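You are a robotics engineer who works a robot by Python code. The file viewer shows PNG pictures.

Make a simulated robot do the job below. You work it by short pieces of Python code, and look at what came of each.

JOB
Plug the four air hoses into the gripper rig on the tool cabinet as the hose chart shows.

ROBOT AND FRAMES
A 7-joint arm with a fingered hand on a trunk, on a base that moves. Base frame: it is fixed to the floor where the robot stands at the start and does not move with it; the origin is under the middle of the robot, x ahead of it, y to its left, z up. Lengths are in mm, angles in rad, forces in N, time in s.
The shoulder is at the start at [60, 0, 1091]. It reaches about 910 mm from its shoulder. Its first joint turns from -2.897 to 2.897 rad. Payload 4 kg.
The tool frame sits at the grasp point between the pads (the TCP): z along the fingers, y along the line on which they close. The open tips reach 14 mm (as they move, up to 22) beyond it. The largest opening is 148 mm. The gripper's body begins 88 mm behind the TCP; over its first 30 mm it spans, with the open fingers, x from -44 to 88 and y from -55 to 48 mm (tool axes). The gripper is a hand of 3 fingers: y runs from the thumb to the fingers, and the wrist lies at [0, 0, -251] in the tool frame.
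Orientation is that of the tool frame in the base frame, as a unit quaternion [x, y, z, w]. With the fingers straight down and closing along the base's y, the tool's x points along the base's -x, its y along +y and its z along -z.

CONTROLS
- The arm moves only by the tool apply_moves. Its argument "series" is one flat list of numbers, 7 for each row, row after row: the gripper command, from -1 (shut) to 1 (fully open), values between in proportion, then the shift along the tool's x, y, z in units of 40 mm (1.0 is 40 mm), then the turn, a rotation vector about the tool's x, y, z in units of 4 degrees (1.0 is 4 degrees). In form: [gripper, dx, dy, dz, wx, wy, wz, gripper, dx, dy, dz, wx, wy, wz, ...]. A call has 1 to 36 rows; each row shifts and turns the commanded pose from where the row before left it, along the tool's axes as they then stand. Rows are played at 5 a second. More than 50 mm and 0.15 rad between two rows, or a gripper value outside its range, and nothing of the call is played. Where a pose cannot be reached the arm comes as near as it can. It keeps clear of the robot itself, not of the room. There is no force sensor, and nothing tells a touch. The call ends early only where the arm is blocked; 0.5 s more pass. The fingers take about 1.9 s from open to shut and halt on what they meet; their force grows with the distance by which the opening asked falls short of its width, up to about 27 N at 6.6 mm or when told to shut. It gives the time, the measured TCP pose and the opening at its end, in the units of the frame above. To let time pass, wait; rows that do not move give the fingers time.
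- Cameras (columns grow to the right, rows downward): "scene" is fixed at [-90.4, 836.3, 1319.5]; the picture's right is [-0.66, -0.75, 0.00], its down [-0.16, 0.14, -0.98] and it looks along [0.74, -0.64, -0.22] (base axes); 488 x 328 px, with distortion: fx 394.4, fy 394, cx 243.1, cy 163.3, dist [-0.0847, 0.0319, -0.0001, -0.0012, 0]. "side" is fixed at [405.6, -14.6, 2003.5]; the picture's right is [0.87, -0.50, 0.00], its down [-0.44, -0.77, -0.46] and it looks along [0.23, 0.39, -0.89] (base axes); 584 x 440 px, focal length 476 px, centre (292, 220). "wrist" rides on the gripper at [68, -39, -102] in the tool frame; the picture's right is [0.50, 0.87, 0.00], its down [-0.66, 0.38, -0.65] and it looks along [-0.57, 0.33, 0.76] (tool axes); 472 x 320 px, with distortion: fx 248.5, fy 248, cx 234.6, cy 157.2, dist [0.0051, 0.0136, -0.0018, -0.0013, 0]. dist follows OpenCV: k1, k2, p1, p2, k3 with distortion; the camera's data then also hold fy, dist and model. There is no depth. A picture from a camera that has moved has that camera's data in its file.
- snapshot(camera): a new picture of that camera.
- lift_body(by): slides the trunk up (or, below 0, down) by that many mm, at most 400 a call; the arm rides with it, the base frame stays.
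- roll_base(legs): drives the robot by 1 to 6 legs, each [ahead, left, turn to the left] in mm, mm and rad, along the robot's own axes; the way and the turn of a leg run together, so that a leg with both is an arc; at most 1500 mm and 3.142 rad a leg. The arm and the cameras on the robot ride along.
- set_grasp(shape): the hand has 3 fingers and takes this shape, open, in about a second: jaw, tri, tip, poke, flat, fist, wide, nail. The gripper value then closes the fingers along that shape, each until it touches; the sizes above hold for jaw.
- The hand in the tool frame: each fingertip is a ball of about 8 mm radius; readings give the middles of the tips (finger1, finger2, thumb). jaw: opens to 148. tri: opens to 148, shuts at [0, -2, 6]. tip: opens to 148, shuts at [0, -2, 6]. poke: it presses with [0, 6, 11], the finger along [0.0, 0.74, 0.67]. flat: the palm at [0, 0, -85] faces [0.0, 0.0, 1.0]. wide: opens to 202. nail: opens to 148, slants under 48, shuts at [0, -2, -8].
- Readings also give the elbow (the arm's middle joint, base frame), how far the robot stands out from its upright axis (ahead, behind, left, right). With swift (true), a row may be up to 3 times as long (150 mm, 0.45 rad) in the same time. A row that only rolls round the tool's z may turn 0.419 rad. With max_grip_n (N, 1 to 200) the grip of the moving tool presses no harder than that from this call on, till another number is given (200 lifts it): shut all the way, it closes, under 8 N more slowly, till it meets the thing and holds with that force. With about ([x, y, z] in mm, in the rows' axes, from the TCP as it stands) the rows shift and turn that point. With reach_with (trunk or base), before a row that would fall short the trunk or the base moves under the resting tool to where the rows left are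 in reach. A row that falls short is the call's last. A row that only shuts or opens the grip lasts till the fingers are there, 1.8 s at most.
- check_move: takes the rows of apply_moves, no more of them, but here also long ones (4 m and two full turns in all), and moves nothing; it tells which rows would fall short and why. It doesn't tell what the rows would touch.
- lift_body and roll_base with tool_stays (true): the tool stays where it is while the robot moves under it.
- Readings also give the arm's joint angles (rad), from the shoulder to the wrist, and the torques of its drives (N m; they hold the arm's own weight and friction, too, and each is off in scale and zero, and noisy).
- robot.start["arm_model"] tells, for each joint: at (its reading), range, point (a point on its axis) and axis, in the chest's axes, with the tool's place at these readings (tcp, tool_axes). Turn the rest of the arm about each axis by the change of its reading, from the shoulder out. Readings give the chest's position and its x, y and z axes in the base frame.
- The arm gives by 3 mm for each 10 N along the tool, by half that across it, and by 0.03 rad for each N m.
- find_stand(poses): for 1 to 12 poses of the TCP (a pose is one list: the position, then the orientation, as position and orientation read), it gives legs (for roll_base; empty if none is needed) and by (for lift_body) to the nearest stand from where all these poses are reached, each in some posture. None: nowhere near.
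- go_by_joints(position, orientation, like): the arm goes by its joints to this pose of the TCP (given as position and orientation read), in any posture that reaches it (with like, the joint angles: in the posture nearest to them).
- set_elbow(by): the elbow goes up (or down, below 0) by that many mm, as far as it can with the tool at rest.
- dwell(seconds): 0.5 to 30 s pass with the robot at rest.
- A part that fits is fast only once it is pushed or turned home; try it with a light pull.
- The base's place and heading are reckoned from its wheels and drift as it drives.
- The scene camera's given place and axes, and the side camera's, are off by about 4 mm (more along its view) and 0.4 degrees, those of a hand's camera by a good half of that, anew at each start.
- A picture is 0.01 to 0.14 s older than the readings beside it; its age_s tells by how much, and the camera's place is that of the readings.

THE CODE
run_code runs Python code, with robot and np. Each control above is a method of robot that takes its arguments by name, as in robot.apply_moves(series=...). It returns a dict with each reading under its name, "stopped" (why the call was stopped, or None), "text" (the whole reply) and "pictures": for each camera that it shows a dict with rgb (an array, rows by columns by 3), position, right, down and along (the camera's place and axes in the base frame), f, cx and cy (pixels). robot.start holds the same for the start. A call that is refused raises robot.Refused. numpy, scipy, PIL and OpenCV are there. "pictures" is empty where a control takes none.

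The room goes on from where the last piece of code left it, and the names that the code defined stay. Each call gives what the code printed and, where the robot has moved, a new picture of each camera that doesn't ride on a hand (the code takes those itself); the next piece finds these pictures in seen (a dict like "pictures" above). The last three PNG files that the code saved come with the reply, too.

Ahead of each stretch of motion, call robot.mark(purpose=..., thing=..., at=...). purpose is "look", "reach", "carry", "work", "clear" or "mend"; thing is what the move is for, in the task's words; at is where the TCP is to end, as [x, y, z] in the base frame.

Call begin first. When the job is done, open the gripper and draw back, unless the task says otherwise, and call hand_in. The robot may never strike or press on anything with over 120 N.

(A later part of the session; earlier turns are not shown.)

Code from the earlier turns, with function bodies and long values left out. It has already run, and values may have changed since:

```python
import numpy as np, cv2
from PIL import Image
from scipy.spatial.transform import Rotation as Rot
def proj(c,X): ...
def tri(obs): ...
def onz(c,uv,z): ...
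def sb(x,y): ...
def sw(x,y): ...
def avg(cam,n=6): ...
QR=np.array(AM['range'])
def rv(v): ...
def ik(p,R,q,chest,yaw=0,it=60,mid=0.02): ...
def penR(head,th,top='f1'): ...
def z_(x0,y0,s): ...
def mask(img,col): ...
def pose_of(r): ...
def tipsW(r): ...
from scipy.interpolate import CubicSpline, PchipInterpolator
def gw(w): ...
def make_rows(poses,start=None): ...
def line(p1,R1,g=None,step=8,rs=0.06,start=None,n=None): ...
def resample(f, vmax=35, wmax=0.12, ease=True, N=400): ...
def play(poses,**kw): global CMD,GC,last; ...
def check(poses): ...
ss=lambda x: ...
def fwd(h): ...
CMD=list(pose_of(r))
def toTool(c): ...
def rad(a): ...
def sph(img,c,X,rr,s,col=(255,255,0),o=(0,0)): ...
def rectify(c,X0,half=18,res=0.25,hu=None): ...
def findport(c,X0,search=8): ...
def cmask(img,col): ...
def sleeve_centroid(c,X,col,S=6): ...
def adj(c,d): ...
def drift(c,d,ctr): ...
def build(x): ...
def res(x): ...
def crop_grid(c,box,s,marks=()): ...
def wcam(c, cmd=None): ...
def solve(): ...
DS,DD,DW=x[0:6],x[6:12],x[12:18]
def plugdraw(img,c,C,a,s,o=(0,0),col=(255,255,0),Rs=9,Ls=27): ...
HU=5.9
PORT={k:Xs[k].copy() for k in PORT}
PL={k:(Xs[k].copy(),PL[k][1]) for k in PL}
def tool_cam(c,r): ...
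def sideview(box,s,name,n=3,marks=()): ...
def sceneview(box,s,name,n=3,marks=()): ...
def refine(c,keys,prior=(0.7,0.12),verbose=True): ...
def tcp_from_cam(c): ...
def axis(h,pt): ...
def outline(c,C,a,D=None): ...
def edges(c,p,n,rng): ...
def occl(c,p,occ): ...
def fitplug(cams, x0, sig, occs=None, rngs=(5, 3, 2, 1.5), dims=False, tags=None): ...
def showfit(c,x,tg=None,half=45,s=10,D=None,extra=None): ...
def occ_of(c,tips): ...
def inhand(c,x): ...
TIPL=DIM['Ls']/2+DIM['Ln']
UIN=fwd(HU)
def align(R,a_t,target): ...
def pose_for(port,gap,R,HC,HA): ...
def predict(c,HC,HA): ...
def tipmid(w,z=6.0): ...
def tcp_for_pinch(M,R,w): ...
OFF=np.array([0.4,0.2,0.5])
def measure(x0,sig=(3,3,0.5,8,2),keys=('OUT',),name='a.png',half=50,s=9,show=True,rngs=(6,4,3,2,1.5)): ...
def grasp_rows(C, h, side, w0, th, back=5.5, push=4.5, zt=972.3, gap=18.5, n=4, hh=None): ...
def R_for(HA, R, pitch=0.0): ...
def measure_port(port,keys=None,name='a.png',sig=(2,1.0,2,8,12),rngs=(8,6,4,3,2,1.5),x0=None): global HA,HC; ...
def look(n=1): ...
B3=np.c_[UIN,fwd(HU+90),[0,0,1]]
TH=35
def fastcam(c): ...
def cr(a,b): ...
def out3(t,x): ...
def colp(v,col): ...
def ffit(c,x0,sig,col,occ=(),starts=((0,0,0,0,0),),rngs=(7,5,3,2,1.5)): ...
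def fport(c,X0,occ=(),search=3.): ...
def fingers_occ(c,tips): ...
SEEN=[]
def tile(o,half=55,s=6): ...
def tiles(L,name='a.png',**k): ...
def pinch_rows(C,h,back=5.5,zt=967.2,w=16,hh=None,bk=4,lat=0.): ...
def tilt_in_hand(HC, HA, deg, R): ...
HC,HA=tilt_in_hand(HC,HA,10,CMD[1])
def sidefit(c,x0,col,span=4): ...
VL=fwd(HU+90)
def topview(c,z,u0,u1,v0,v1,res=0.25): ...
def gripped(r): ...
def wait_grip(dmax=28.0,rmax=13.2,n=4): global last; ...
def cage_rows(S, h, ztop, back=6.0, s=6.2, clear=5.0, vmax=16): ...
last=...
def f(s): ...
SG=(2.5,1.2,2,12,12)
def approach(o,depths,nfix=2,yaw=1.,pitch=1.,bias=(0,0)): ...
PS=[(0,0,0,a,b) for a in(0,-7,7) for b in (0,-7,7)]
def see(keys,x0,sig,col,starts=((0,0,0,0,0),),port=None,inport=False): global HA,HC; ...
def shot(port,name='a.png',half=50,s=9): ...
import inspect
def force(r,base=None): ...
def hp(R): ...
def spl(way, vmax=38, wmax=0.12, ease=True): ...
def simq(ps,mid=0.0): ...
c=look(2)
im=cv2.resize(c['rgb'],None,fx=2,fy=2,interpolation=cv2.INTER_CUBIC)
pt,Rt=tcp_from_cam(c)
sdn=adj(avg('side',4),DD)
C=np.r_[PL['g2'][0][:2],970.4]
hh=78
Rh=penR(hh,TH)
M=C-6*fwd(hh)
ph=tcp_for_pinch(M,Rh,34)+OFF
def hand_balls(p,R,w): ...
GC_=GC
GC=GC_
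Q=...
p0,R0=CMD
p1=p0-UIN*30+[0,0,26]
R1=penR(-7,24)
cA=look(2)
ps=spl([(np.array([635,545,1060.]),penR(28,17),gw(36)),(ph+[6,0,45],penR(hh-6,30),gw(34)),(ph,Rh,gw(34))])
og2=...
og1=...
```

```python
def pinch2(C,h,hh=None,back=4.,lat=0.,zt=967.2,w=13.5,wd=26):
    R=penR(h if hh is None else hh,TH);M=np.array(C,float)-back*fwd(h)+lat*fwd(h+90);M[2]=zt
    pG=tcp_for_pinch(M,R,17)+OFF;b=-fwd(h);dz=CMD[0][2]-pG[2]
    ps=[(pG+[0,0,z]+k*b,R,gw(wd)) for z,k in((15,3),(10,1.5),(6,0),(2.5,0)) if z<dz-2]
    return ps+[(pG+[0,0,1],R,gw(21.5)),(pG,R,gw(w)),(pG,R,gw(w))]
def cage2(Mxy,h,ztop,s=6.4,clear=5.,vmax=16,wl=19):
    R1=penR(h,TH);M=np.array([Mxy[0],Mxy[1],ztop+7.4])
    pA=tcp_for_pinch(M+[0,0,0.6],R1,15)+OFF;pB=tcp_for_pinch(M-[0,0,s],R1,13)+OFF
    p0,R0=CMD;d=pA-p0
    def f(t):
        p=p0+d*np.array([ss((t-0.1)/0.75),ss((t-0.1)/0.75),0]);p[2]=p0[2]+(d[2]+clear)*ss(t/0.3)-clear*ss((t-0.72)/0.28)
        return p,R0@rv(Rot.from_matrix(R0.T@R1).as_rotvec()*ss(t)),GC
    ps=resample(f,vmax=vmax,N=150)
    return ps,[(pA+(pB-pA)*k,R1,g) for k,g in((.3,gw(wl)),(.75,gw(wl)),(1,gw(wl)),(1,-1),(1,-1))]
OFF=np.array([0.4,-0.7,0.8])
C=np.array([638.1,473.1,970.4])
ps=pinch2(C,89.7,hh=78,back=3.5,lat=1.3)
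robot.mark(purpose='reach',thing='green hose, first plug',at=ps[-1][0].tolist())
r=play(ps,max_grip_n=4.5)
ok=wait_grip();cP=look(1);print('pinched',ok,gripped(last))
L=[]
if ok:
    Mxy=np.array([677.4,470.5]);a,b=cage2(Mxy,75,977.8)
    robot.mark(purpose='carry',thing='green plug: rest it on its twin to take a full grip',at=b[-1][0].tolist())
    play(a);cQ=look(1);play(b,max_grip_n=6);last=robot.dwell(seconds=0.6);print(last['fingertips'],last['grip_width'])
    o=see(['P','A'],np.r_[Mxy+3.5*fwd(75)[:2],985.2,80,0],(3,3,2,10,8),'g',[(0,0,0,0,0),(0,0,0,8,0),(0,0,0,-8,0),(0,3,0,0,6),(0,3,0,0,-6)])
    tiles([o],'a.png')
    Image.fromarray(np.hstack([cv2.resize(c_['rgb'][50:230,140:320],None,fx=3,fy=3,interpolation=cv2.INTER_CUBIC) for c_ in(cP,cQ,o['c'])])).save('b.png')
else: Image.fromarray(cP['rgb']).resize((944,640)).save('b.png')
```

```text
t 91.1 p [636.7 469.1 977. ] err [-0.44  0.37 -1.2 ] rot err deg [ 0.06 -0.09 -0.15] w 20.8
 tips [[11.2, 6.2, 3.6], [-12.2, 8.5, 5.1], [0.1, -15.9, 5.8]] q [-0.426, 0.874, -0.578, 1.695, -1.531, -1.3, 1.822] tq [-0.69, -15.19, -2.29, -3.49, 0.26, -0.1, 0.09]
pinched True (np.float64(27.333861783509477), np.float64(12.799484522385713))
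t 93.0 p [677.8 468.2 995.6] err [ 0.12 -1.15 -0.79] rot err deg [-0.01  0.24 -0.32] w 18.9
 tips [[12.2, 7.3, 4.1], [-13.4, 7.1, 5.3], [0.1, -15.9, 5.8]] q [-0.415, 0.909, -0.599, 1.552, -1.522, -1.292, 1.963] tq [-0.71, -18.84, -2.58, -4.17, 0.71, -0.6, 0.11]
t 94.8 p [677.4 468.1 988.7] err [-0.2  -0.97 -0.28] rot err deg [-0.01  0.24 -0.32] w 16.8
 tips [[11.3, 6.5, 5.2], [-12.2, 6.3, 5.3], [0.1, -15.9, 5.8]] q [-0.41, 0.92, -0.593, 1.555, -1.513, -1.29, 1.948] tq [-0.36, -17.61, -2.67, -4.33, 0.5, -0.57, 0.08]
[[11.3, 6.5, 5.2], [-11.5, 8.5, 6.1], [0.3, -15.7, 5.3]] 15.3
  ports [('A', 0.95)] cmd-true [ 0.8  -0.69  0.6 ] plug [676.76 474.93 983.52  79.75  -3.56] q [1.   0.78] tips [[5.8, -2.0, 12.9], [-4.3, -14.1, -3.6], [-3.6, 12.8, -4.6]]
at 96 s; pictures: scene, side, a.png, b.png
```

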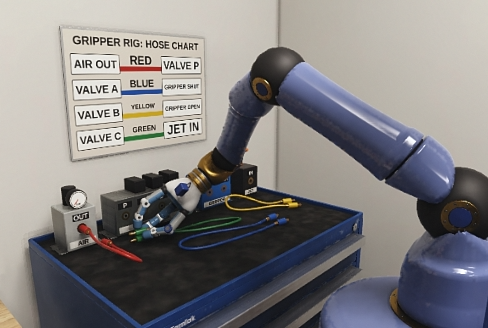

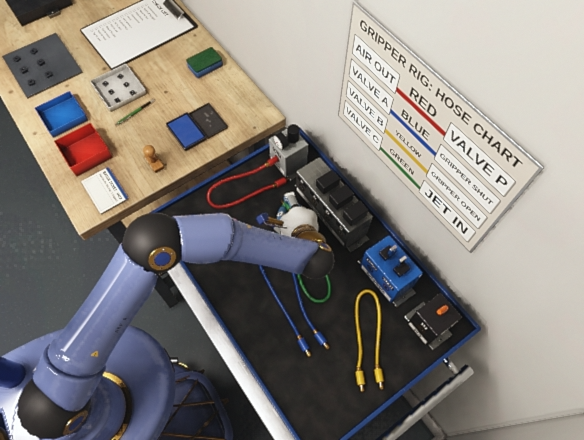

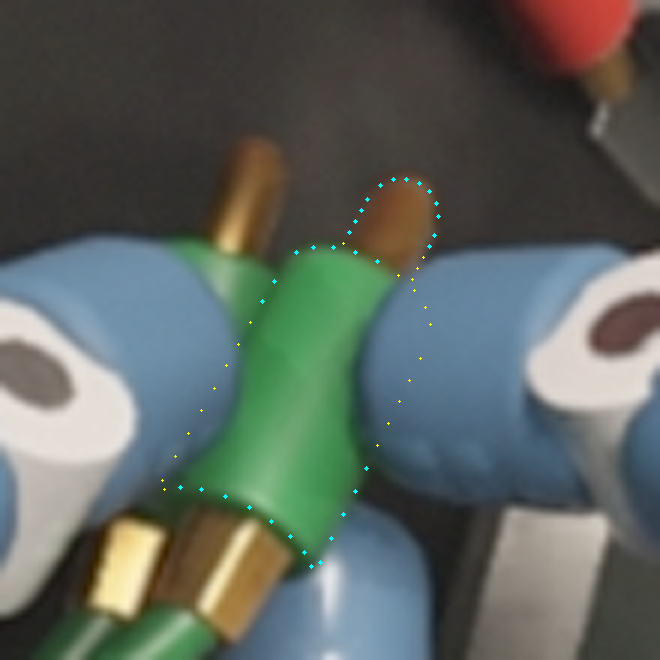

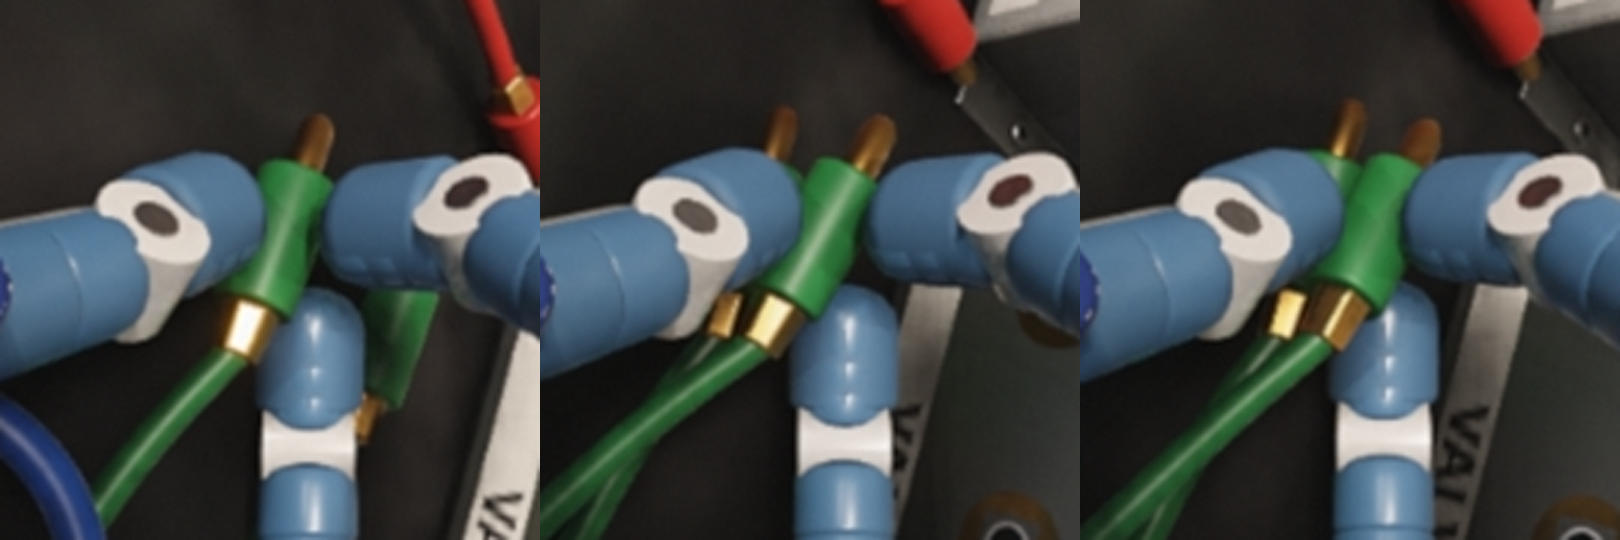

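```python
for o in SEEN[-14:]:
    print(o['c']['r']['time_s'],o['ok'],np.round(o['x'],1),o['tips'].round(1).tolist(),o['c']['r']['fingertips'])
o=see(['P','A'],None,SG,'g',PS)
def plan_view(name='a.png',z=968,res=0.5,n=3,marks=()):
    c=adj(avg('side',n),DD);pr,t,R=fastcam(c)
    Y,X=np.meshgrid(np.arange(680,-40,-res),np.arange(820,380,-res))
    p=pr(np.stack([X,Y,X*0+z],-1)).astype(np.float32);im=cv2.remap(c['rgb'],p[...,0],p[...,1],cv2.INTER_CUBIC)
    im=(np.clip(im/255.,0,1)**0.75*255).astype(np.uint8).copy()
    f=lambda x,y:(int((680-y)/res),int((820-x)/res))
    for x in range(400,820,50):
        cv2.putText(im,str(x),(2,f(x,0)[1]+4),0,0.45,(255,255,0),1)
        for y in range(0,680,50): cv2.drawMarker(im,f(x,y),(255,255,255),0,5)
    for y in range(0,680,50): cv2.putText(im,str(y),(f(0,y)[0]-12,12),0,0.45,(255,255,0),1)
    for m in marks: cv2.circle(im,f(m[0],m[1]),4,(255,0,255),1)
    Image.fromarray(im).save(name);return c
plan_view()
```

```text
66.0 True [682.7 589.1 970.4   5.   -0.3] [[6.5, 1.1, 19.0], [-7.0, -15.0, -1.1], [-6.5, 14.5, -0.7]] [[14.5, 7.4, 4.3], [-14.5, 9.3, 4.7], [0.7, -16.0, 4.7]]
67.6 False [ 672.6  589.1 1007.9    7.3   18. ] [[15.1, -0.9, 14.2], [-5.6, -13.5, 5.2], [-5.4, 13.4, 4.2]] [[13.8, 7.4, 5.6], [-12.0, 7.7, 4.4], [0.7, -16.0, 4.7]]
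68.7 True [678.  588.3 970.5   5.7   1.7] [[14.8, 0.2, 44.6], [-8.9, -21.3, 14.3], [-7.5, 22.4, 14.3]] [[22.3, 12.5, 6.3], [-21.7, 12.5, 5.9], [0.3, -25.2, 6.3]]
70.5 True [678.4 588.  970.4   6.9   1.5] [[4.2, -0.0, 16.2], [-6.9, -13.1, -0.0], [-6.9, 13.4, -0.5]] [[11.0, 6.4, 3.8], [-12.5, 8.3, 4.8], [0.1, -15.0, 4.6]]
72.6 True [668.7 657.9 981.4  13.8   4.8] [[4.5, -1.1, 16.3], [-9.7, -12.6, 0.9], [-6.6, 13.7, 0.2]] [[11.3, 6.8, 4.4], [-12.5, 8.3, 4.8], [0.1, -15.0, 4.6]]
75.0 True [668.5 659.  980.   18.1  -1.2] [[1.8, -2.1, 11.7], [-11.2, -12.5, -5.7], [-5.5, 12.0, -5.2]] [[11.3, 6.8, 4.4], [-12.7, 8.0, 5.4], [0.3, -13.6, 5.4]]
77.3 True [ 674.8  580.6 1011.3   18.6   -3.1] [[1.7, -1.0, 13.1], [-12.3, -11.5, -4.7], [-5.2, 12.7, -4.1]] [[12.2, 6.1, 5.0], [-12.7, 8.0, 5.4], [0.3, -13.6, 5.4]]
77.3 True [ 676.4  579.9 1009.8   18.3   -4.1] [[0.2, 0.3, 14.3], [-13.5, -10.3, -3.7], [-6.6, 13.9, -2.9]] [[12.2, 6.1, 5.0], [-12.7, 8.0, 5.4], [0.3, -13.6, 5.4]]
78.9 True [ 677.4  588.1 1011.5    9.1    2.7] [[-0.2, 0.3, 14.5], [-14.9, -10.6, -3.5], [-6.4, 14.1, -2.5]] [[11.7, 6.0, 4.4], [-13.8, 8.4, 5.5], [0.3, -13.6, 5.4]]
80.5 True [ 685.6  588.3 1010.1    5.6   -2.1] [[-1.3, 0.2, 14.5], [-13.6, -11.5, -4.6], [-6.9, 13.7, -2.9]] [[11.7, 6.0, 4.4], [-13.8, 8.4, 5.5], [0.3, -13.6, 5.4]]
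81.7 True [ 691.7  588.7 1010.4    5.3   -3.8] [[-3.1, -0.1, 13.8], [-13.4, -9.3, -5.8], [-7.0, 13.5, -1.9]] [[10.1, 6.3, 4.4], [-13.8, 6.3, 6.2], [0.8, -12.7, 5.5]]
89.6 True [638.  473.  970.3  89.7  -1.9] [[15.4, -4.8, 47.4], [-9.3, -20.7, 15.4], [-0.1, 21.7, 16.8]] [[21.3, 13.2, 6.2], [-22.2, 12.2, 6.1], [0.5, -24.8, 5.7]]
89.6 False [677.2 471.5 970.3  85.7  -0.4] [[15.6, 35.5, 46.9], [-8.9, 17.8, 15.6], [-2.6, 60.8, 16.8]] [[21.3, 13.2, 6.2], [-22.2, 12.2, 6.1], [0.5, -24.8, 5.7]]
95.5 True [676.8 474.9 983.5  79.8  -3.6] [[5.8, -2.0, 12.9], [-4.3, -14.1, -3.6], [-3.6, 12.8, -4.6]] [[11.3, 6.5, 5.2], [-11.5, 8.5, 6.1], [0.3, -15.7, 5.3]]
  ports [('A', 0.95)] cmd-true [ 0.8  -0.69  0.6 ] plug [676.95 475.03 983.35  79.87  -3.47] q [1.  0.8] tips [[5.7, -1.9, 13.1], [-4.5, -14.0, -3.5], [-3.7, 12.9, -4.4]]
at 96 s; pictures: a.png
```

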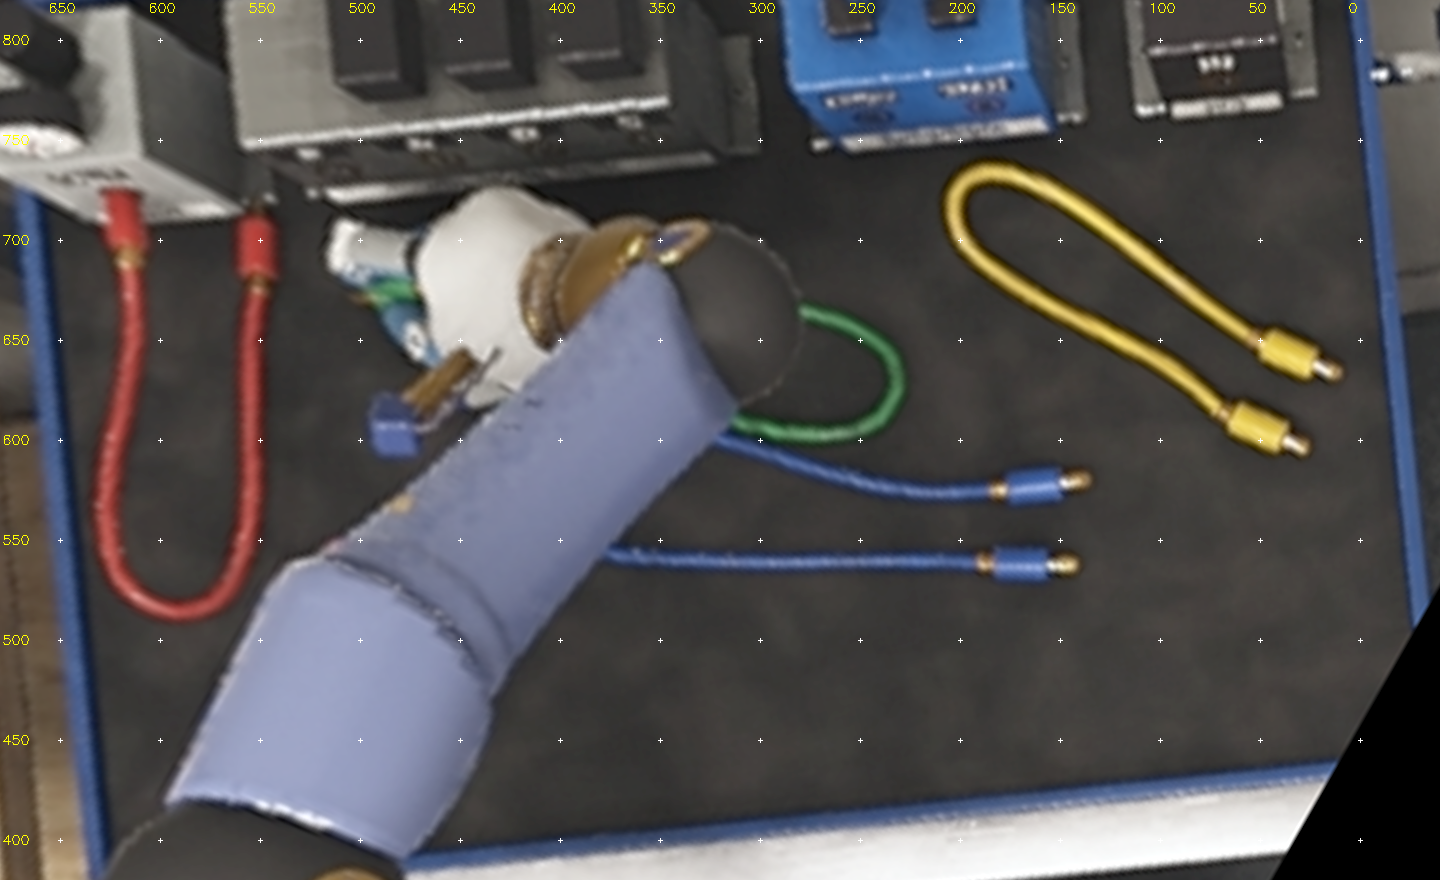

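```python
def hold_pose(Cw,hplug,pitch=0.,Rref=None):
    # pose that puts the sleeve centre at Cw with the plug at that heading and pitch
    R=CMD[1] if Rref is None else Rref;a=R@HA;h=np.degrees(np.arctan2(a[1],a[0]));pt=np.degrees(np.arcsin(a[2]))
    R1=rv(-fwd(hplug+90)*np.radians(pitch-pt))@rv([0,0,np.radians(hplug-h)])@R
    return np.array(Cw,float)-R1@HC+OFF,R1,GC
def pre(port,gap=10): return PORT[port]-UIN*(gap+TIPL)
def start_in(port,keys,col,grip=5):
    L=[];o=see(keys,None,SG,col,PS,port=port);L.append(o)
    for k in range(2):
        if not o['ok'] or o['tips'][1:,2].mean()>3: return False,L
        if abs(o['x'][3]-HU)<5 and abs(o['x'][4])<6 and np.linalg.norm(o['e'][1:])<4: break
        big=max(abs(o['x'][3]-HU),abs(o['x'][4]))>12 or np.linalg.norm(o['e'][1:])>14
        play(approach(o,[min(o['e'][0],-7),-7,-6,-4.5] if big else [-7,-5.5,-4.5],nfix=3 if big else 2),max_grip_n=grip)
        o=see(keys,None,SG,col,PS,port=port);L.append(o)
    if not o['ok'] or np.linalg.norm(o['e'][1:])>5.5: return False,L
    d=[-2.5,-0.5,2,5,8] if o['e'][0]>-6.5 else [-5,-2.5,-0.5,2,5,8]
    play(approach(o,d,nfix=1,yaw=0,pitch=0),max_grip_n=grip)
    o=see(keys,None,SG,col,PS,port=port);L.append(o)
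    return True,L
way=[hold_pose([674,470,1003],76,-3),hold_pose([650,410,1020],42,-3),hold_pose([664,342,1015],8,-2),hold_pose(pre('C')+[0,0,0.5],HU-3,-2)]
ps=spl(way,vmax=32,wmax=0.14)
Q=simq(ps);print(np.c_[[p[0] for p in ps],[hp(p[1]) for p in ps],Q][::2])
robot.mark(purpose='carry',thing='green hose plug to VALVE C',at=(ps[-1][0]+UIN*18).tolist())
play(ps,max_grip_n=5)
ok,L=start_in('C',['A','B','C'],'g');print(ok)
tiles(L,'a.png')
```

```text
[[ 676.26  467.41 1000.77   73.59   34.67   -0.42    0.88   -0.6     1.58   -1.51   -1.28    1.96    0.  ]
 [ 662.56  446.51 1018.53   60.05   34.53   -0.5     0.73   -0.64    1.84   -1.39   -1.12    1.94    0.  ]
 [ 649.83  419.92 1024.67   44.97   34.53   -0.58    0.6    -0.67    2.06   -1.18   -0.94    1.89    0.  ]
 [ 647.54  392.06 1025.46   29.89   34.44   -0.67    0.54   -0.71    2.19   -0.91   -0.77    1.83    0.  ]
 [ 651.34  362.16 1023.43   14.85   33.94   -0.79    0.54   -0.77    2.25   -0.57   -0.64    1.75    0.  ]
 [ 668.79  336.1  1019.57   -0.05   33.53   -0.92    0.63   -0.85    2.2    -0.24   -0.48    1.74    0.  ]
 [ 692.62  333.56 1018.     -2.21   33.53   -0.88    0.67   -0.83    2.11   -0.23   -0.43    1.77    0.  ]]
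t 98.5 p [ 691.8  332.9 1018.2] err [-0.82 -0.66  0.2 ] rot err deg [-0.25  0.13 -0.2 ] w 15.4
 tips [[10.0, 5.8, 5.2], [-12.2, 7.0, 4.7], [-0.7, -17.1, 5.3]] q [-0.887, 0.679, -0.827, 2.103, -0.222, -0.422, 1.766] tq [-0.89, -12.86, -3.87, -4.05, 0.34, -0.87, 0.07]
  ports [('C', 0.95)] cmd-true [-0.54  0.76 -0.96] plug [ 698.3   333.8  1013.22    3.     -1.85] q [1.   0.79] tips [[5.1, -1.8, 12.6], [-6.3, -12.9, -2.9], [-4.3, 13.7, -5.0]]
  NIPPLE (in,left,up) [-9.42 -3.01  0.51] yaw -2.9 pitch -1.9
t 100.6 p [ 708.2  338.  1017.2] err [-1.44 -0.34 -0.29] rot err deg [-0.35  0.1  -0.25] w 15.9
 tips [[10.0, 5.8, 5.2], [-12.2, 7.0, 4.7], [-0.3, -16.0, 4.8]] q [-0.867, 0.714, -0.813, 2.04, -0.241, -0.394, 1.803] tq [-0.13, -13.69, -3.6, -5.82, 0.29, -1.26, 0.14]
  ports [('B', 0.97)] cmd-true [ 0.65 -0.2   0.12] plug [ 711.86  338.91 1011.32   -2.48   -5.85] q [1.   0.55] tips [[6.5, -0.5, 13.5], [-2.6, -12.7, -2.7], [-3.0, 13.2, -3.9]]
  NIPPLE (in,left,up) [ 4.19 -2.02 -3.38] yaw -8.4 pitch -5.9
True
at 101 s; pictures: scene, side, a.png
```

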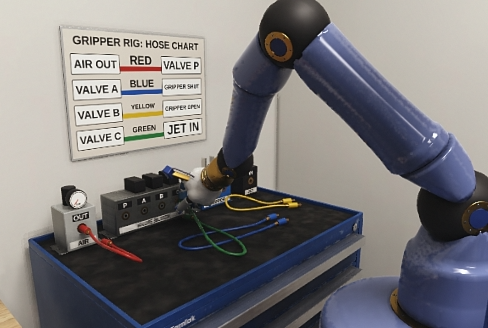

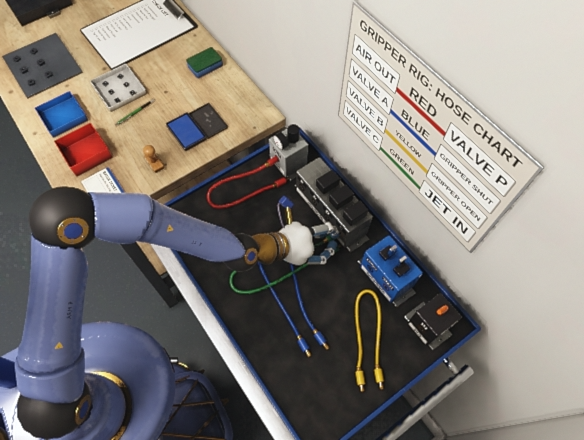

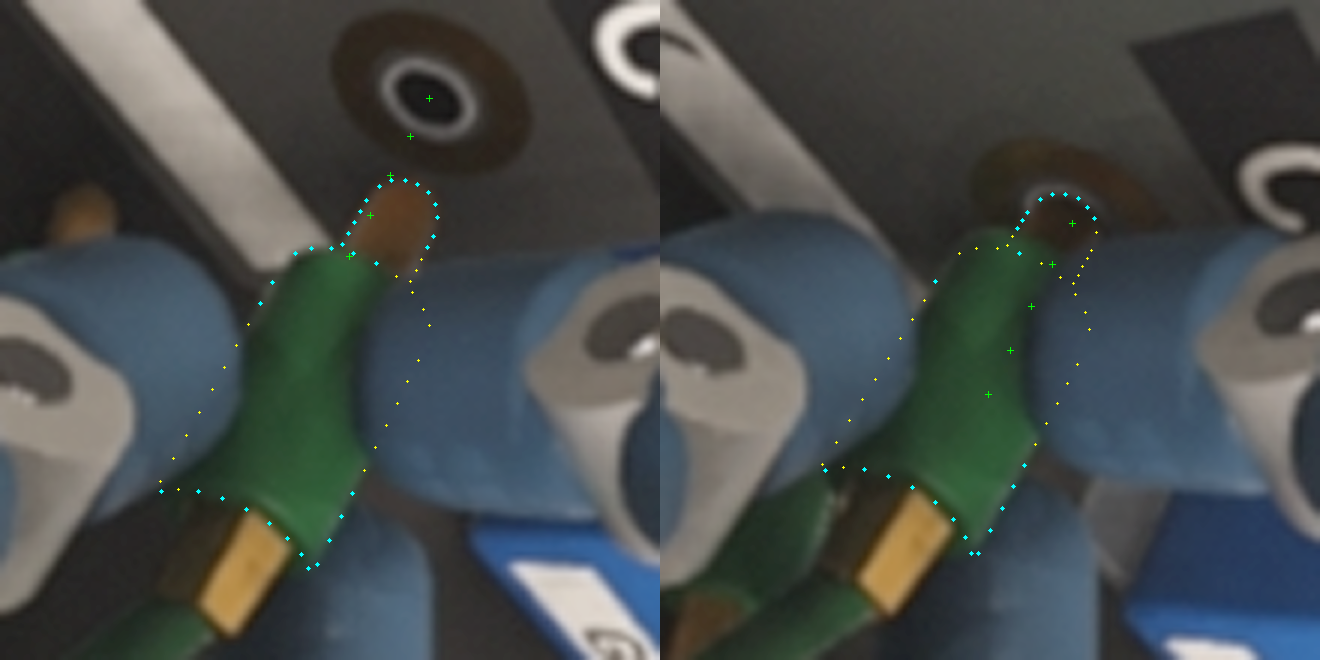

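```python
def bright(c,port,half=40,s=10,gam=0.55,n=3):
    uv=proj(c,PORT[port]-UIN*10)[0];x0=int(np.clip(uv[0]-half,0,472-2*half));y0=int(np.clip(uv[1]-half,0,320-2*half))
    im=cv2.resize(c['rgb'][y0:y0+2*half,x0:x0+2*half],None,fx=s,fy=s,interpolation=cv2.INTER_CUBIC)
    im=(np.clip((im/255.-0.06)*2.2,0,1)**0.8*255).astype(np.uint8).copy()
    f=lambda q:tuple(((q-[x0,y0]+.5)*s-.5).round().astype(int).tolist())
    return im,f
def ring(im,f,c,X,r,col):
    a=np.linspace(0,2*np.pi,28,endpoint=False)
    for q in proj(c,X+r*(np.cos(a)[:,None]*VL+np.sin(a)[:,None]*[0,0,1])): cv2.circle(im,f(q),1,col,-1)
c=look(3);c['position']=c['position']+(L[-1]['c']['position']-c['position'])*0.7
im,f=bright(c,'C',s=8);im2=im.copy()
ring(im2,f,c,PORT['C'],3.7,(0,255,0));ring(im2,f,c,PORT['C'],11,(0,255,0))
ring(im2,f,c,PORT['C']-UIN*10,7.5,(255,255,0));ring(im2,f,c,PORT['C']-UIN*37,7.5,(255,255,0))
Image.fromarray(np.hstack([im,im2])).save('a.png')
Image.fromarray(c['rgb']).resize((944,640),Image.LANCZOS).save('b.png')
print(force(last),last['joint torques'])
```

```text
[ 0.01 -0.09 -0.07 -0.38  0.03 -0.12 -0.  ] [-0.13, -13.69, -3.6, -5.82, 0.29, -1.26, 0.14]
at 101 s; pictures: a.png, b.png
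```

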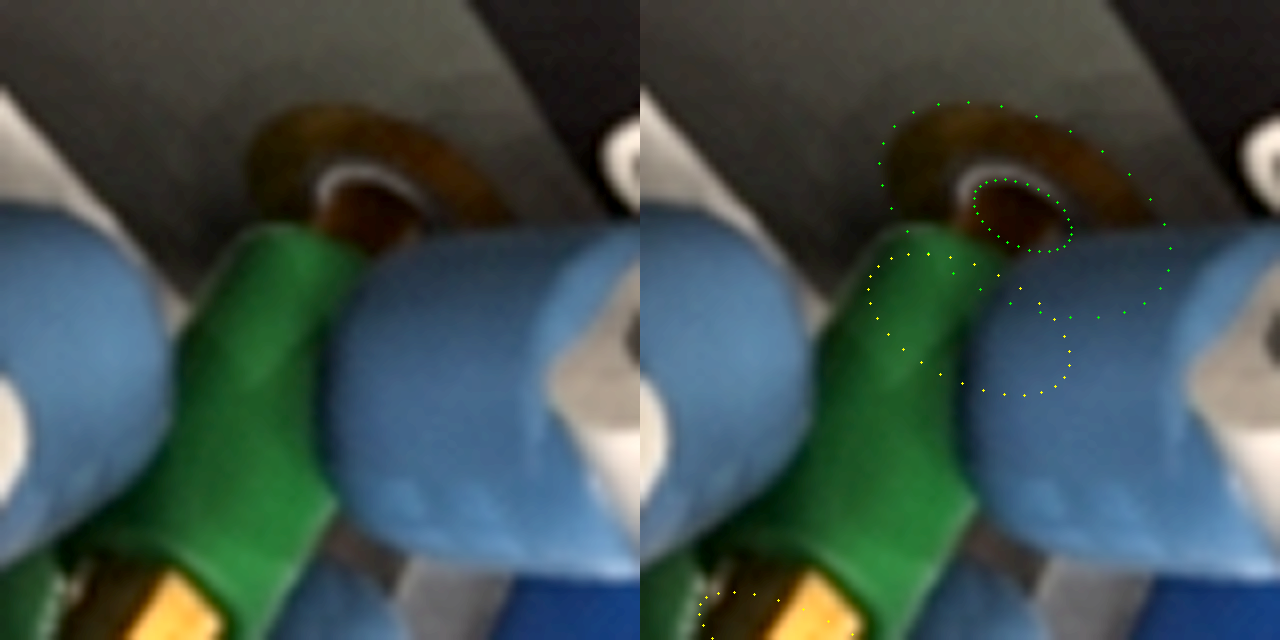

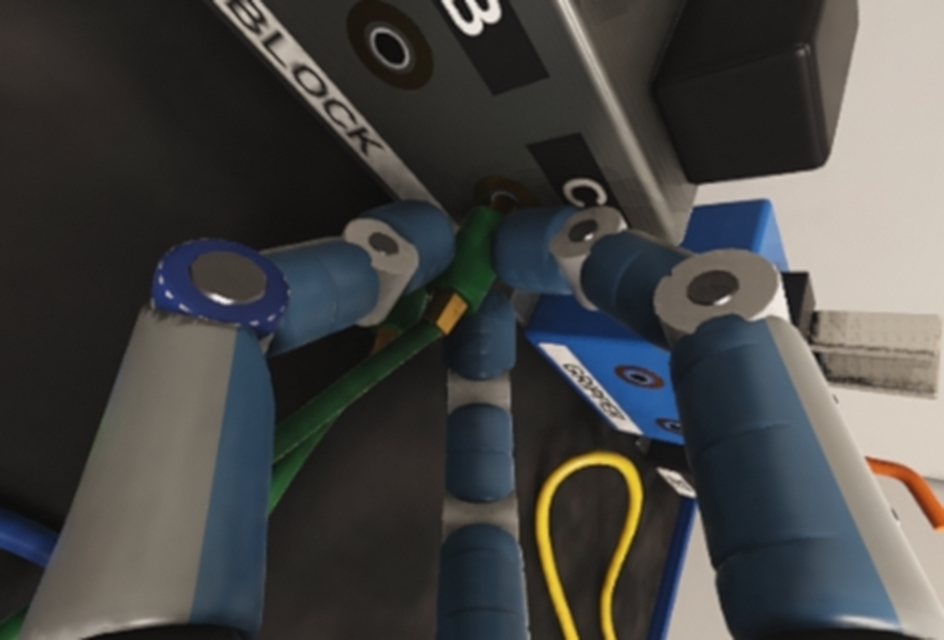

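```python
p0,R0=CMD
robot.mark(purpose='work',thing='press the green plug home in VALVE C',at=(p0+UIN*16).tolist())
r=play([(p0+B3@[d,-1.3*s,-0.7*s],R0,-1) for d,s in((0.5,.5),(4,1),(8,1),(12,1),(16,1))],max_grip_n=14)
c=look(3);im1,f=bright(c,'C',half=50,s=7)
Image.fromarray(im1).save('a.png')
o=see(['B','C'],None,(4,1.2,2,12,12),'g',[(0,0,0,0,0),(-4,0,0,0,0),(0,0,0,6,5),(-4,0,0,6,5)],port='C');tiles([o],'b.png')
```

```text
t 102.2 p [ 720.9  338.7 1019.8] err [-4.79  0.    3.01] rot err deg [-0.39 -0.03 -0.12] w 15.9
 tips [[3.9, 2.8, 1.4], [-7.5, 7.8, 4.1], [0.0, -13.8, 4.0]] q [-0.826, 0.721, -0.784, 1.988, -0.26, -0.37, 1.808] tq [0.29, -10.87, -2.28, -4.79, 0.04, -0.45, 0.1]
  ports [('B', 0.96)] cmd-true [ 3.85  0.15 -4.39] plug [ 718.95  339.26 1012.13    8.06    7.16] q [0.67 0.4 ] tips [[7.9, -2.3, 11.4], [3.4, -11.8, 4.3], [4.6, 10.7, 0.5]]
  NIPPLE (in,left,up) [11.49  2.8   3.89] yaw 2.2 pitch 7.2
at 102 s; pictures: scene, side, a.png, b.png
```

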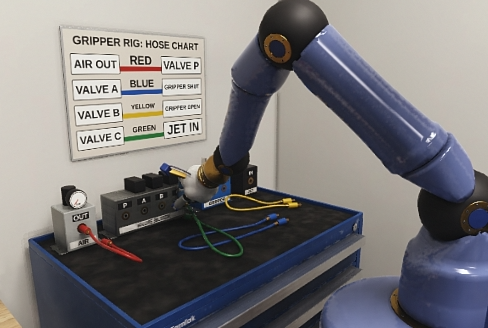

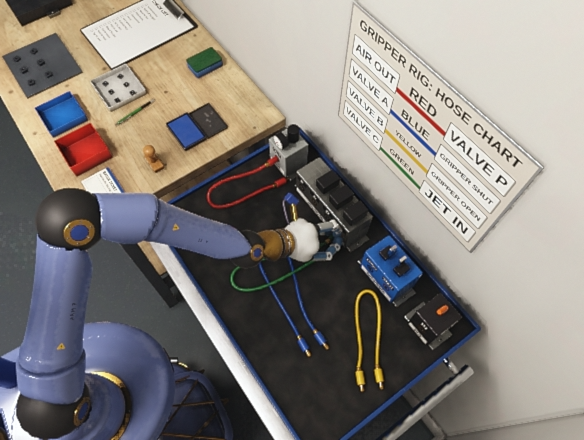

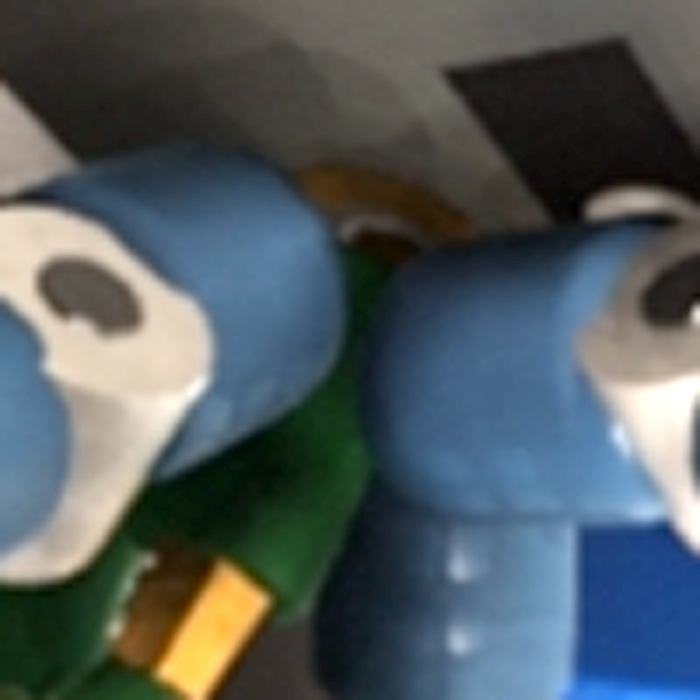

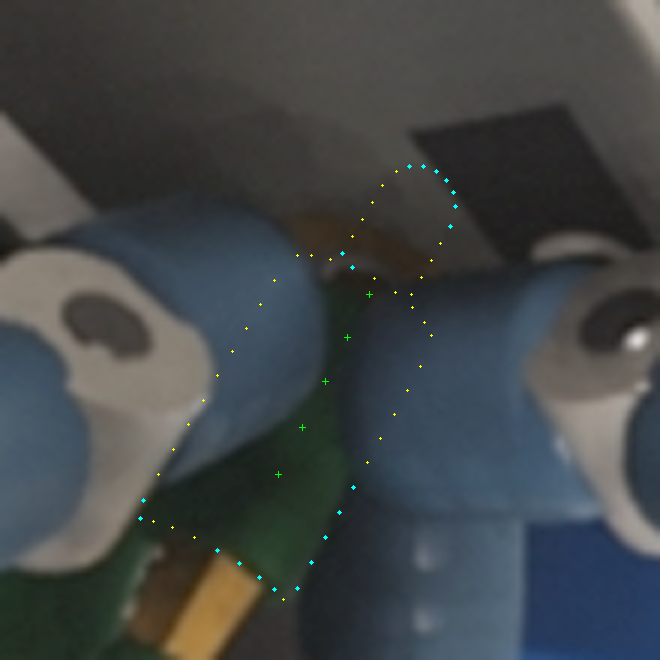

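```python
def shoulder_pose(port,gap,hh=HU,th=33.5,dz=-3.,play_=7.5):
    R=penR(hh,th);M=PORT[port]-UIN*(gap+27+play_)+[0,0,dz]
    return tcp_for_pinch(M,R,9)+OFF,R
OFF=np.array([0.3,0.1,0.2])
p0,R0=CMD;pS,RS=shoulder_pose('C',4,hh=2)
robot.mark(purpose='work',thing='press the green plug home in VALVE C, from behind its sleeve',at=(pS+UIN*15).tolist())
ps=[(p0-UIN*4+[0,0,2],R0,gw(26))]*2+line(pS,RS,g=gw(26),n=3,start=(p0-UIN*4+[0,0,2],R0))
r=play(ps,max_grip_n=20)
o=see(['B','C'],np.r_[PORT['C']-UIN*18,HU,0],(4,1.2,1.2,5,5),'g',[(0,0,0,0,0),(-4,0,0,0,0),(-8,0,0,0,0),(3,0,0,0,0)],port='C');tiles([o],'b.png')
c=look(3);im1,f=bright(c,'C',half=50,s=7)
Image.fromarray(im1).save('a.png')
```

```text
t 103.7 p [ 695.9  337.3 1016.9] err [-0.36  1.95 -0.62] rot err deg [-0.36  0.18 -0.05] w 25.4
 tips [[15.3, 9.0, 3.2], [-15.5, 9.6, 5.0], [1.0, -18.6, 5.1]] q [-0.826, 0.674, -0.791, 2.1, -0.339, -0.483, 1.794] tq [-1.04, -14.05, -3.5, -4.0, 0.35, -0.69, 0.03]
  ports [('B', 0.98)] cmd-true [-0.08 -1.9   0.15] plug [ 717.2   337.97 1011.63    5.     -0.64] q [0.86 0.5 ] tips [[-8.6, 0.3, 18.6], [-22.3, -15.0, -4.4], [-20.3, 17.6, -4.4]]
  NIPPLE (in,left,up) [ 9.85  0.19 -0.48] yaw -0.9 pitch -0.6
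at 104 s; pictures: scene, side, b.png, a.png
```

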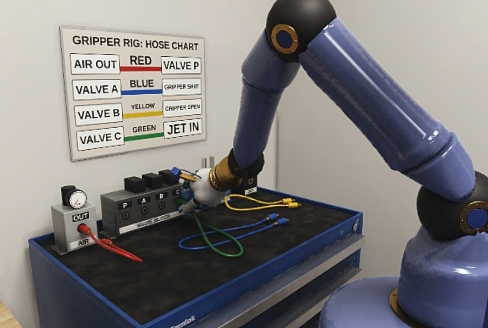

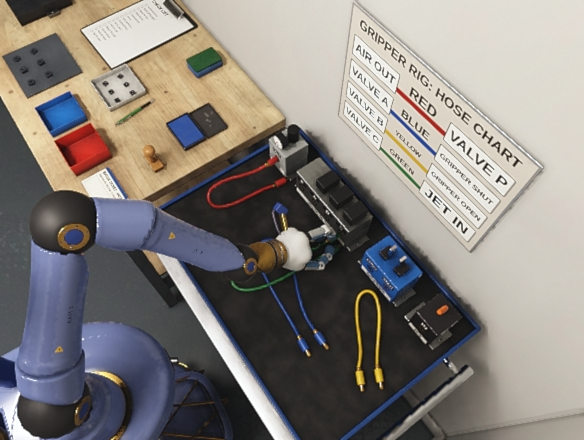

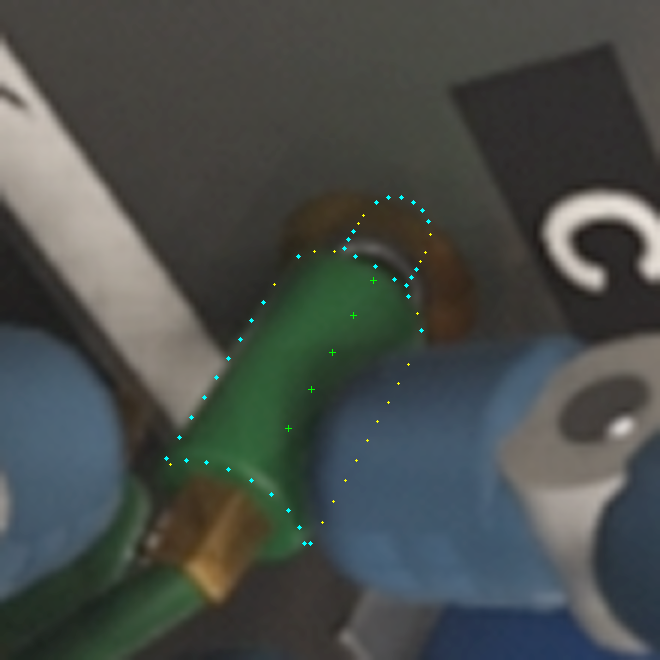

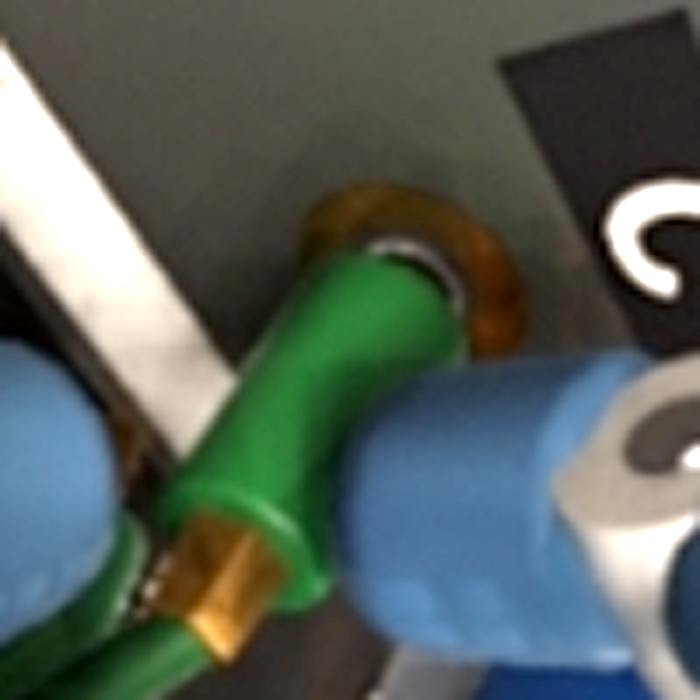

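```python
p0,R0=CMD;p1=p0+B3@[1.5,-1.2,0]
r=play([(p1,R0,gw(16)),(p1,R0,-1)]+[(p1+UIN*d,R0,-1) for d in (3,7,11,14.5)],max_grip_n=12)
c=look(3);im1,f=bright(c,'C',half=50,s=7)
Image.fromarray(im1).save('a.png')
o=see(['B','C'],np.r_[PORT['C']-UIN*15,HU,0],(4,1.0,1.0,3,3),'g',[(0,0,0,0,0),(-3,0,0,0,0),(2,0,0,0,0)],port='C');tiles([o],'b.png')
```

```text
t 105.9 p [ 705.1  335.2 1019.1] err [-7.2  -0.6   1.58] rot err deg [-0.16  0.29  0.03] w 5.8
 tips [[6.5, 3.8, 4.3], [-9.0, 7.1, 6.8], [-0.6, -11.2, 5.9]] q [-0.787, 0.674, -0.763, 2.058, -0.365, -0.456, 1.805] tq [1.93, -13.72, -5.31, -8.65, 0.89, -1.52, 0.16]
  ports [('B', 0.97)] cmd-true [ 6.38 -0.69 -1.9 ] plug [ 721.35  337.89 1011.65    8.03   -0.23] q [0.67 0.36] tips [[-7.8, -0.1, 11.6], [-13.3, -10.2, 0.4], [-13.0, 9.9, -0.7]]
  NIPPLE (in,left,up) [13.96  1.19 -0.25] yaw 2.1 pitch -0.2
at 106 s; pictures: scene, side, a.png, b.png
```

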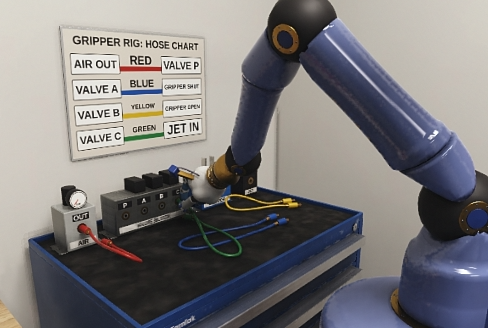

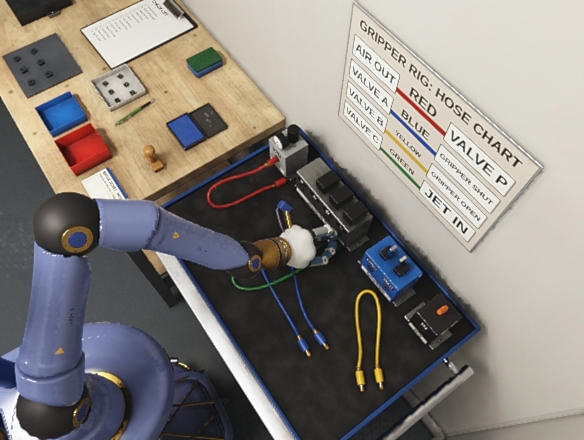

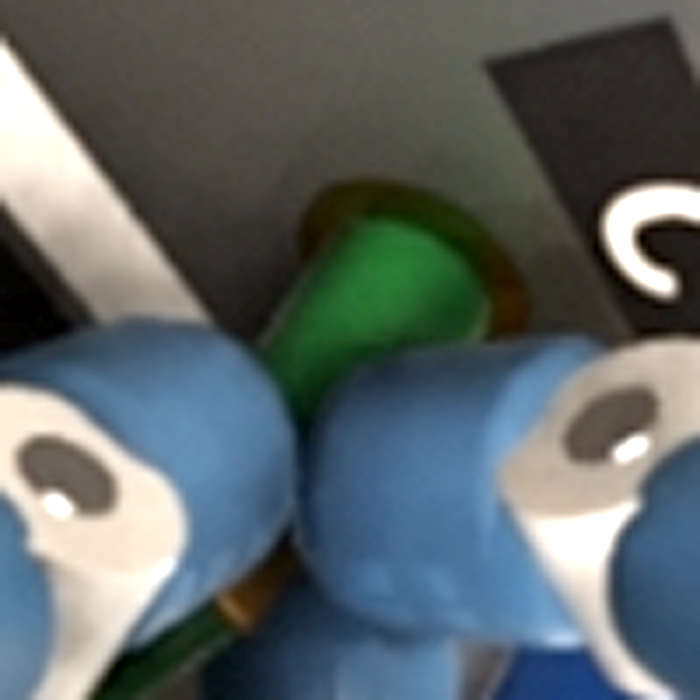

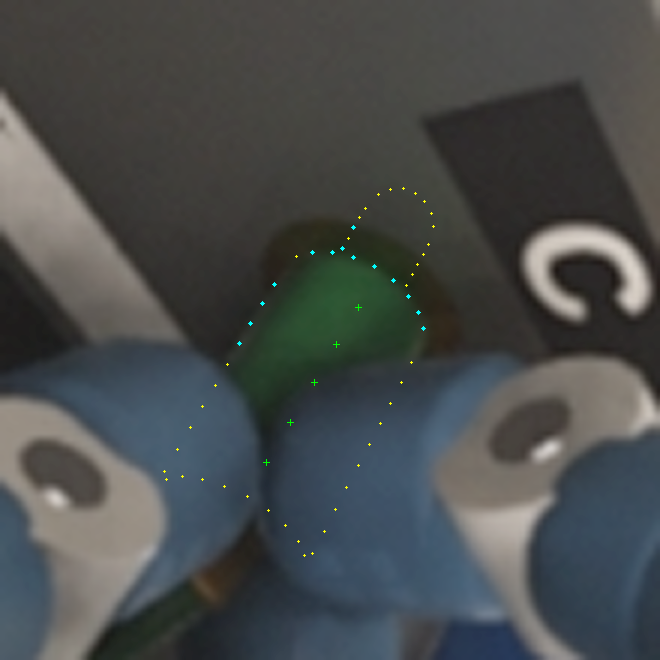

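```python
p0,R0=CMD
robot.mark(purpose='work',thing='light pull on the green plug in VALVE C',at=(p0-UIN*13).tolist())
r=play([(p0+UIN*d,R0,-1) for d in (2.5,2.5,-4,-10,-13.5)],max_grip_n=12)
c=look(3);im2,f=bright(c,'C',half=50,s=7)
Image.fromarray(np.hstack([im1,im2])).save('a.png')
o=see(['B','C'],np.r_[PORT['C']-UIN*15,HU,0],(4,1.0,1.0,3,3),'g',[(0,0,0,0,0),(-3,0,0,0,0),(2,0,0,0,0)],port='C')
```

```text
t 107.2 p [ 701.4  335.7 1017.8] err [2.53 1.29 0.28] rot err deg [-0.1  -0.11  0.12] w 4.4
 tips [[6.5, 3.8, 4.3], [-7.4, 6.8, 4.7], [0.0, -10.0, 6.1]] q [-0.806, 0.665, -0.777, 2.091, -0.339, -0.482, 1.782] tq [0.54, -10.98, -3.81, -0.44, 0.15, 0.72, 0.03]
  ports [('B', 0.98)] cmd-true [-2.28 -1.5  -1.53] plug [ 720.73  338.1  1011.96    8.35    0.56] q [0.64 0.42] tips [[-11.9, -0.2, 11.1], [-18.5, -9.1, 2.2], [-16.4, 9.0, -0.3]]
  NIPPLE (in,left,up) [13.35  1.62  0.45] yaw 2.5 pitch 0.6
at 107 s; pictures: scene, side, a.png
```

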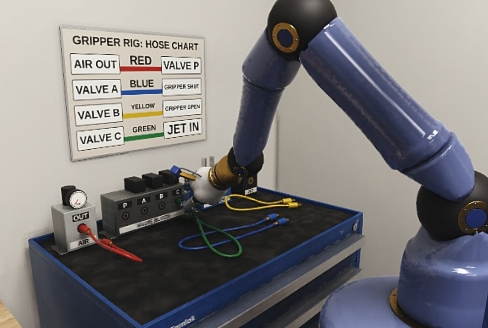

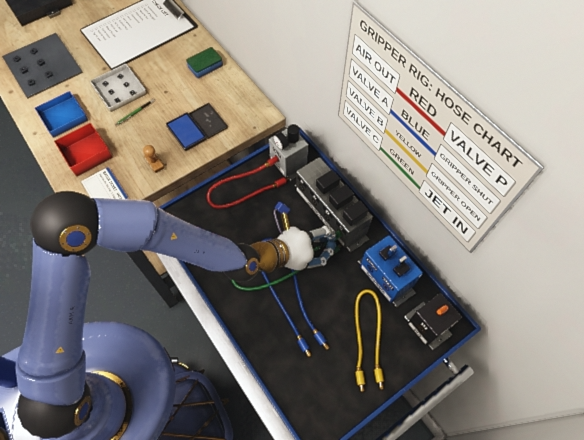

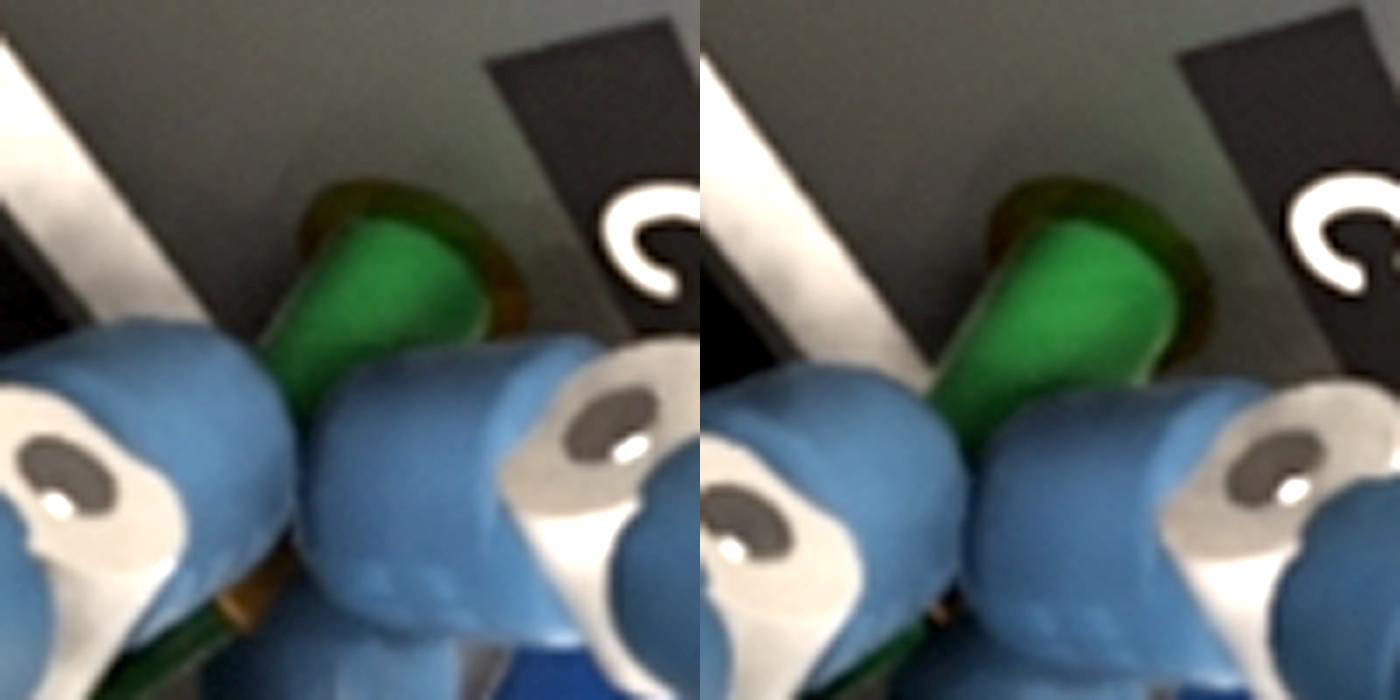

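```python
sdn=plan_view('a.png')
c=look(3)
Image.fromarray((np.clip(cv2.resize(c['rgb'],None,fx=3,fy=3,interpolation=cv2.INTER_CUBIC)/255.,0,1)**0.65*255).astype(np.uint8)).save('b.png')
sc=sceneview((130,180,310,280),7,'c.png')
oo=L[0]['c']
print(onz(oo,(0,0),970) if False else '')
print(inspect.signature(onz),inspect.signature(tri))
```

```text
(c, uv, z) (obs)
at 107 s; pictures: a.png, b.png, c.png
```

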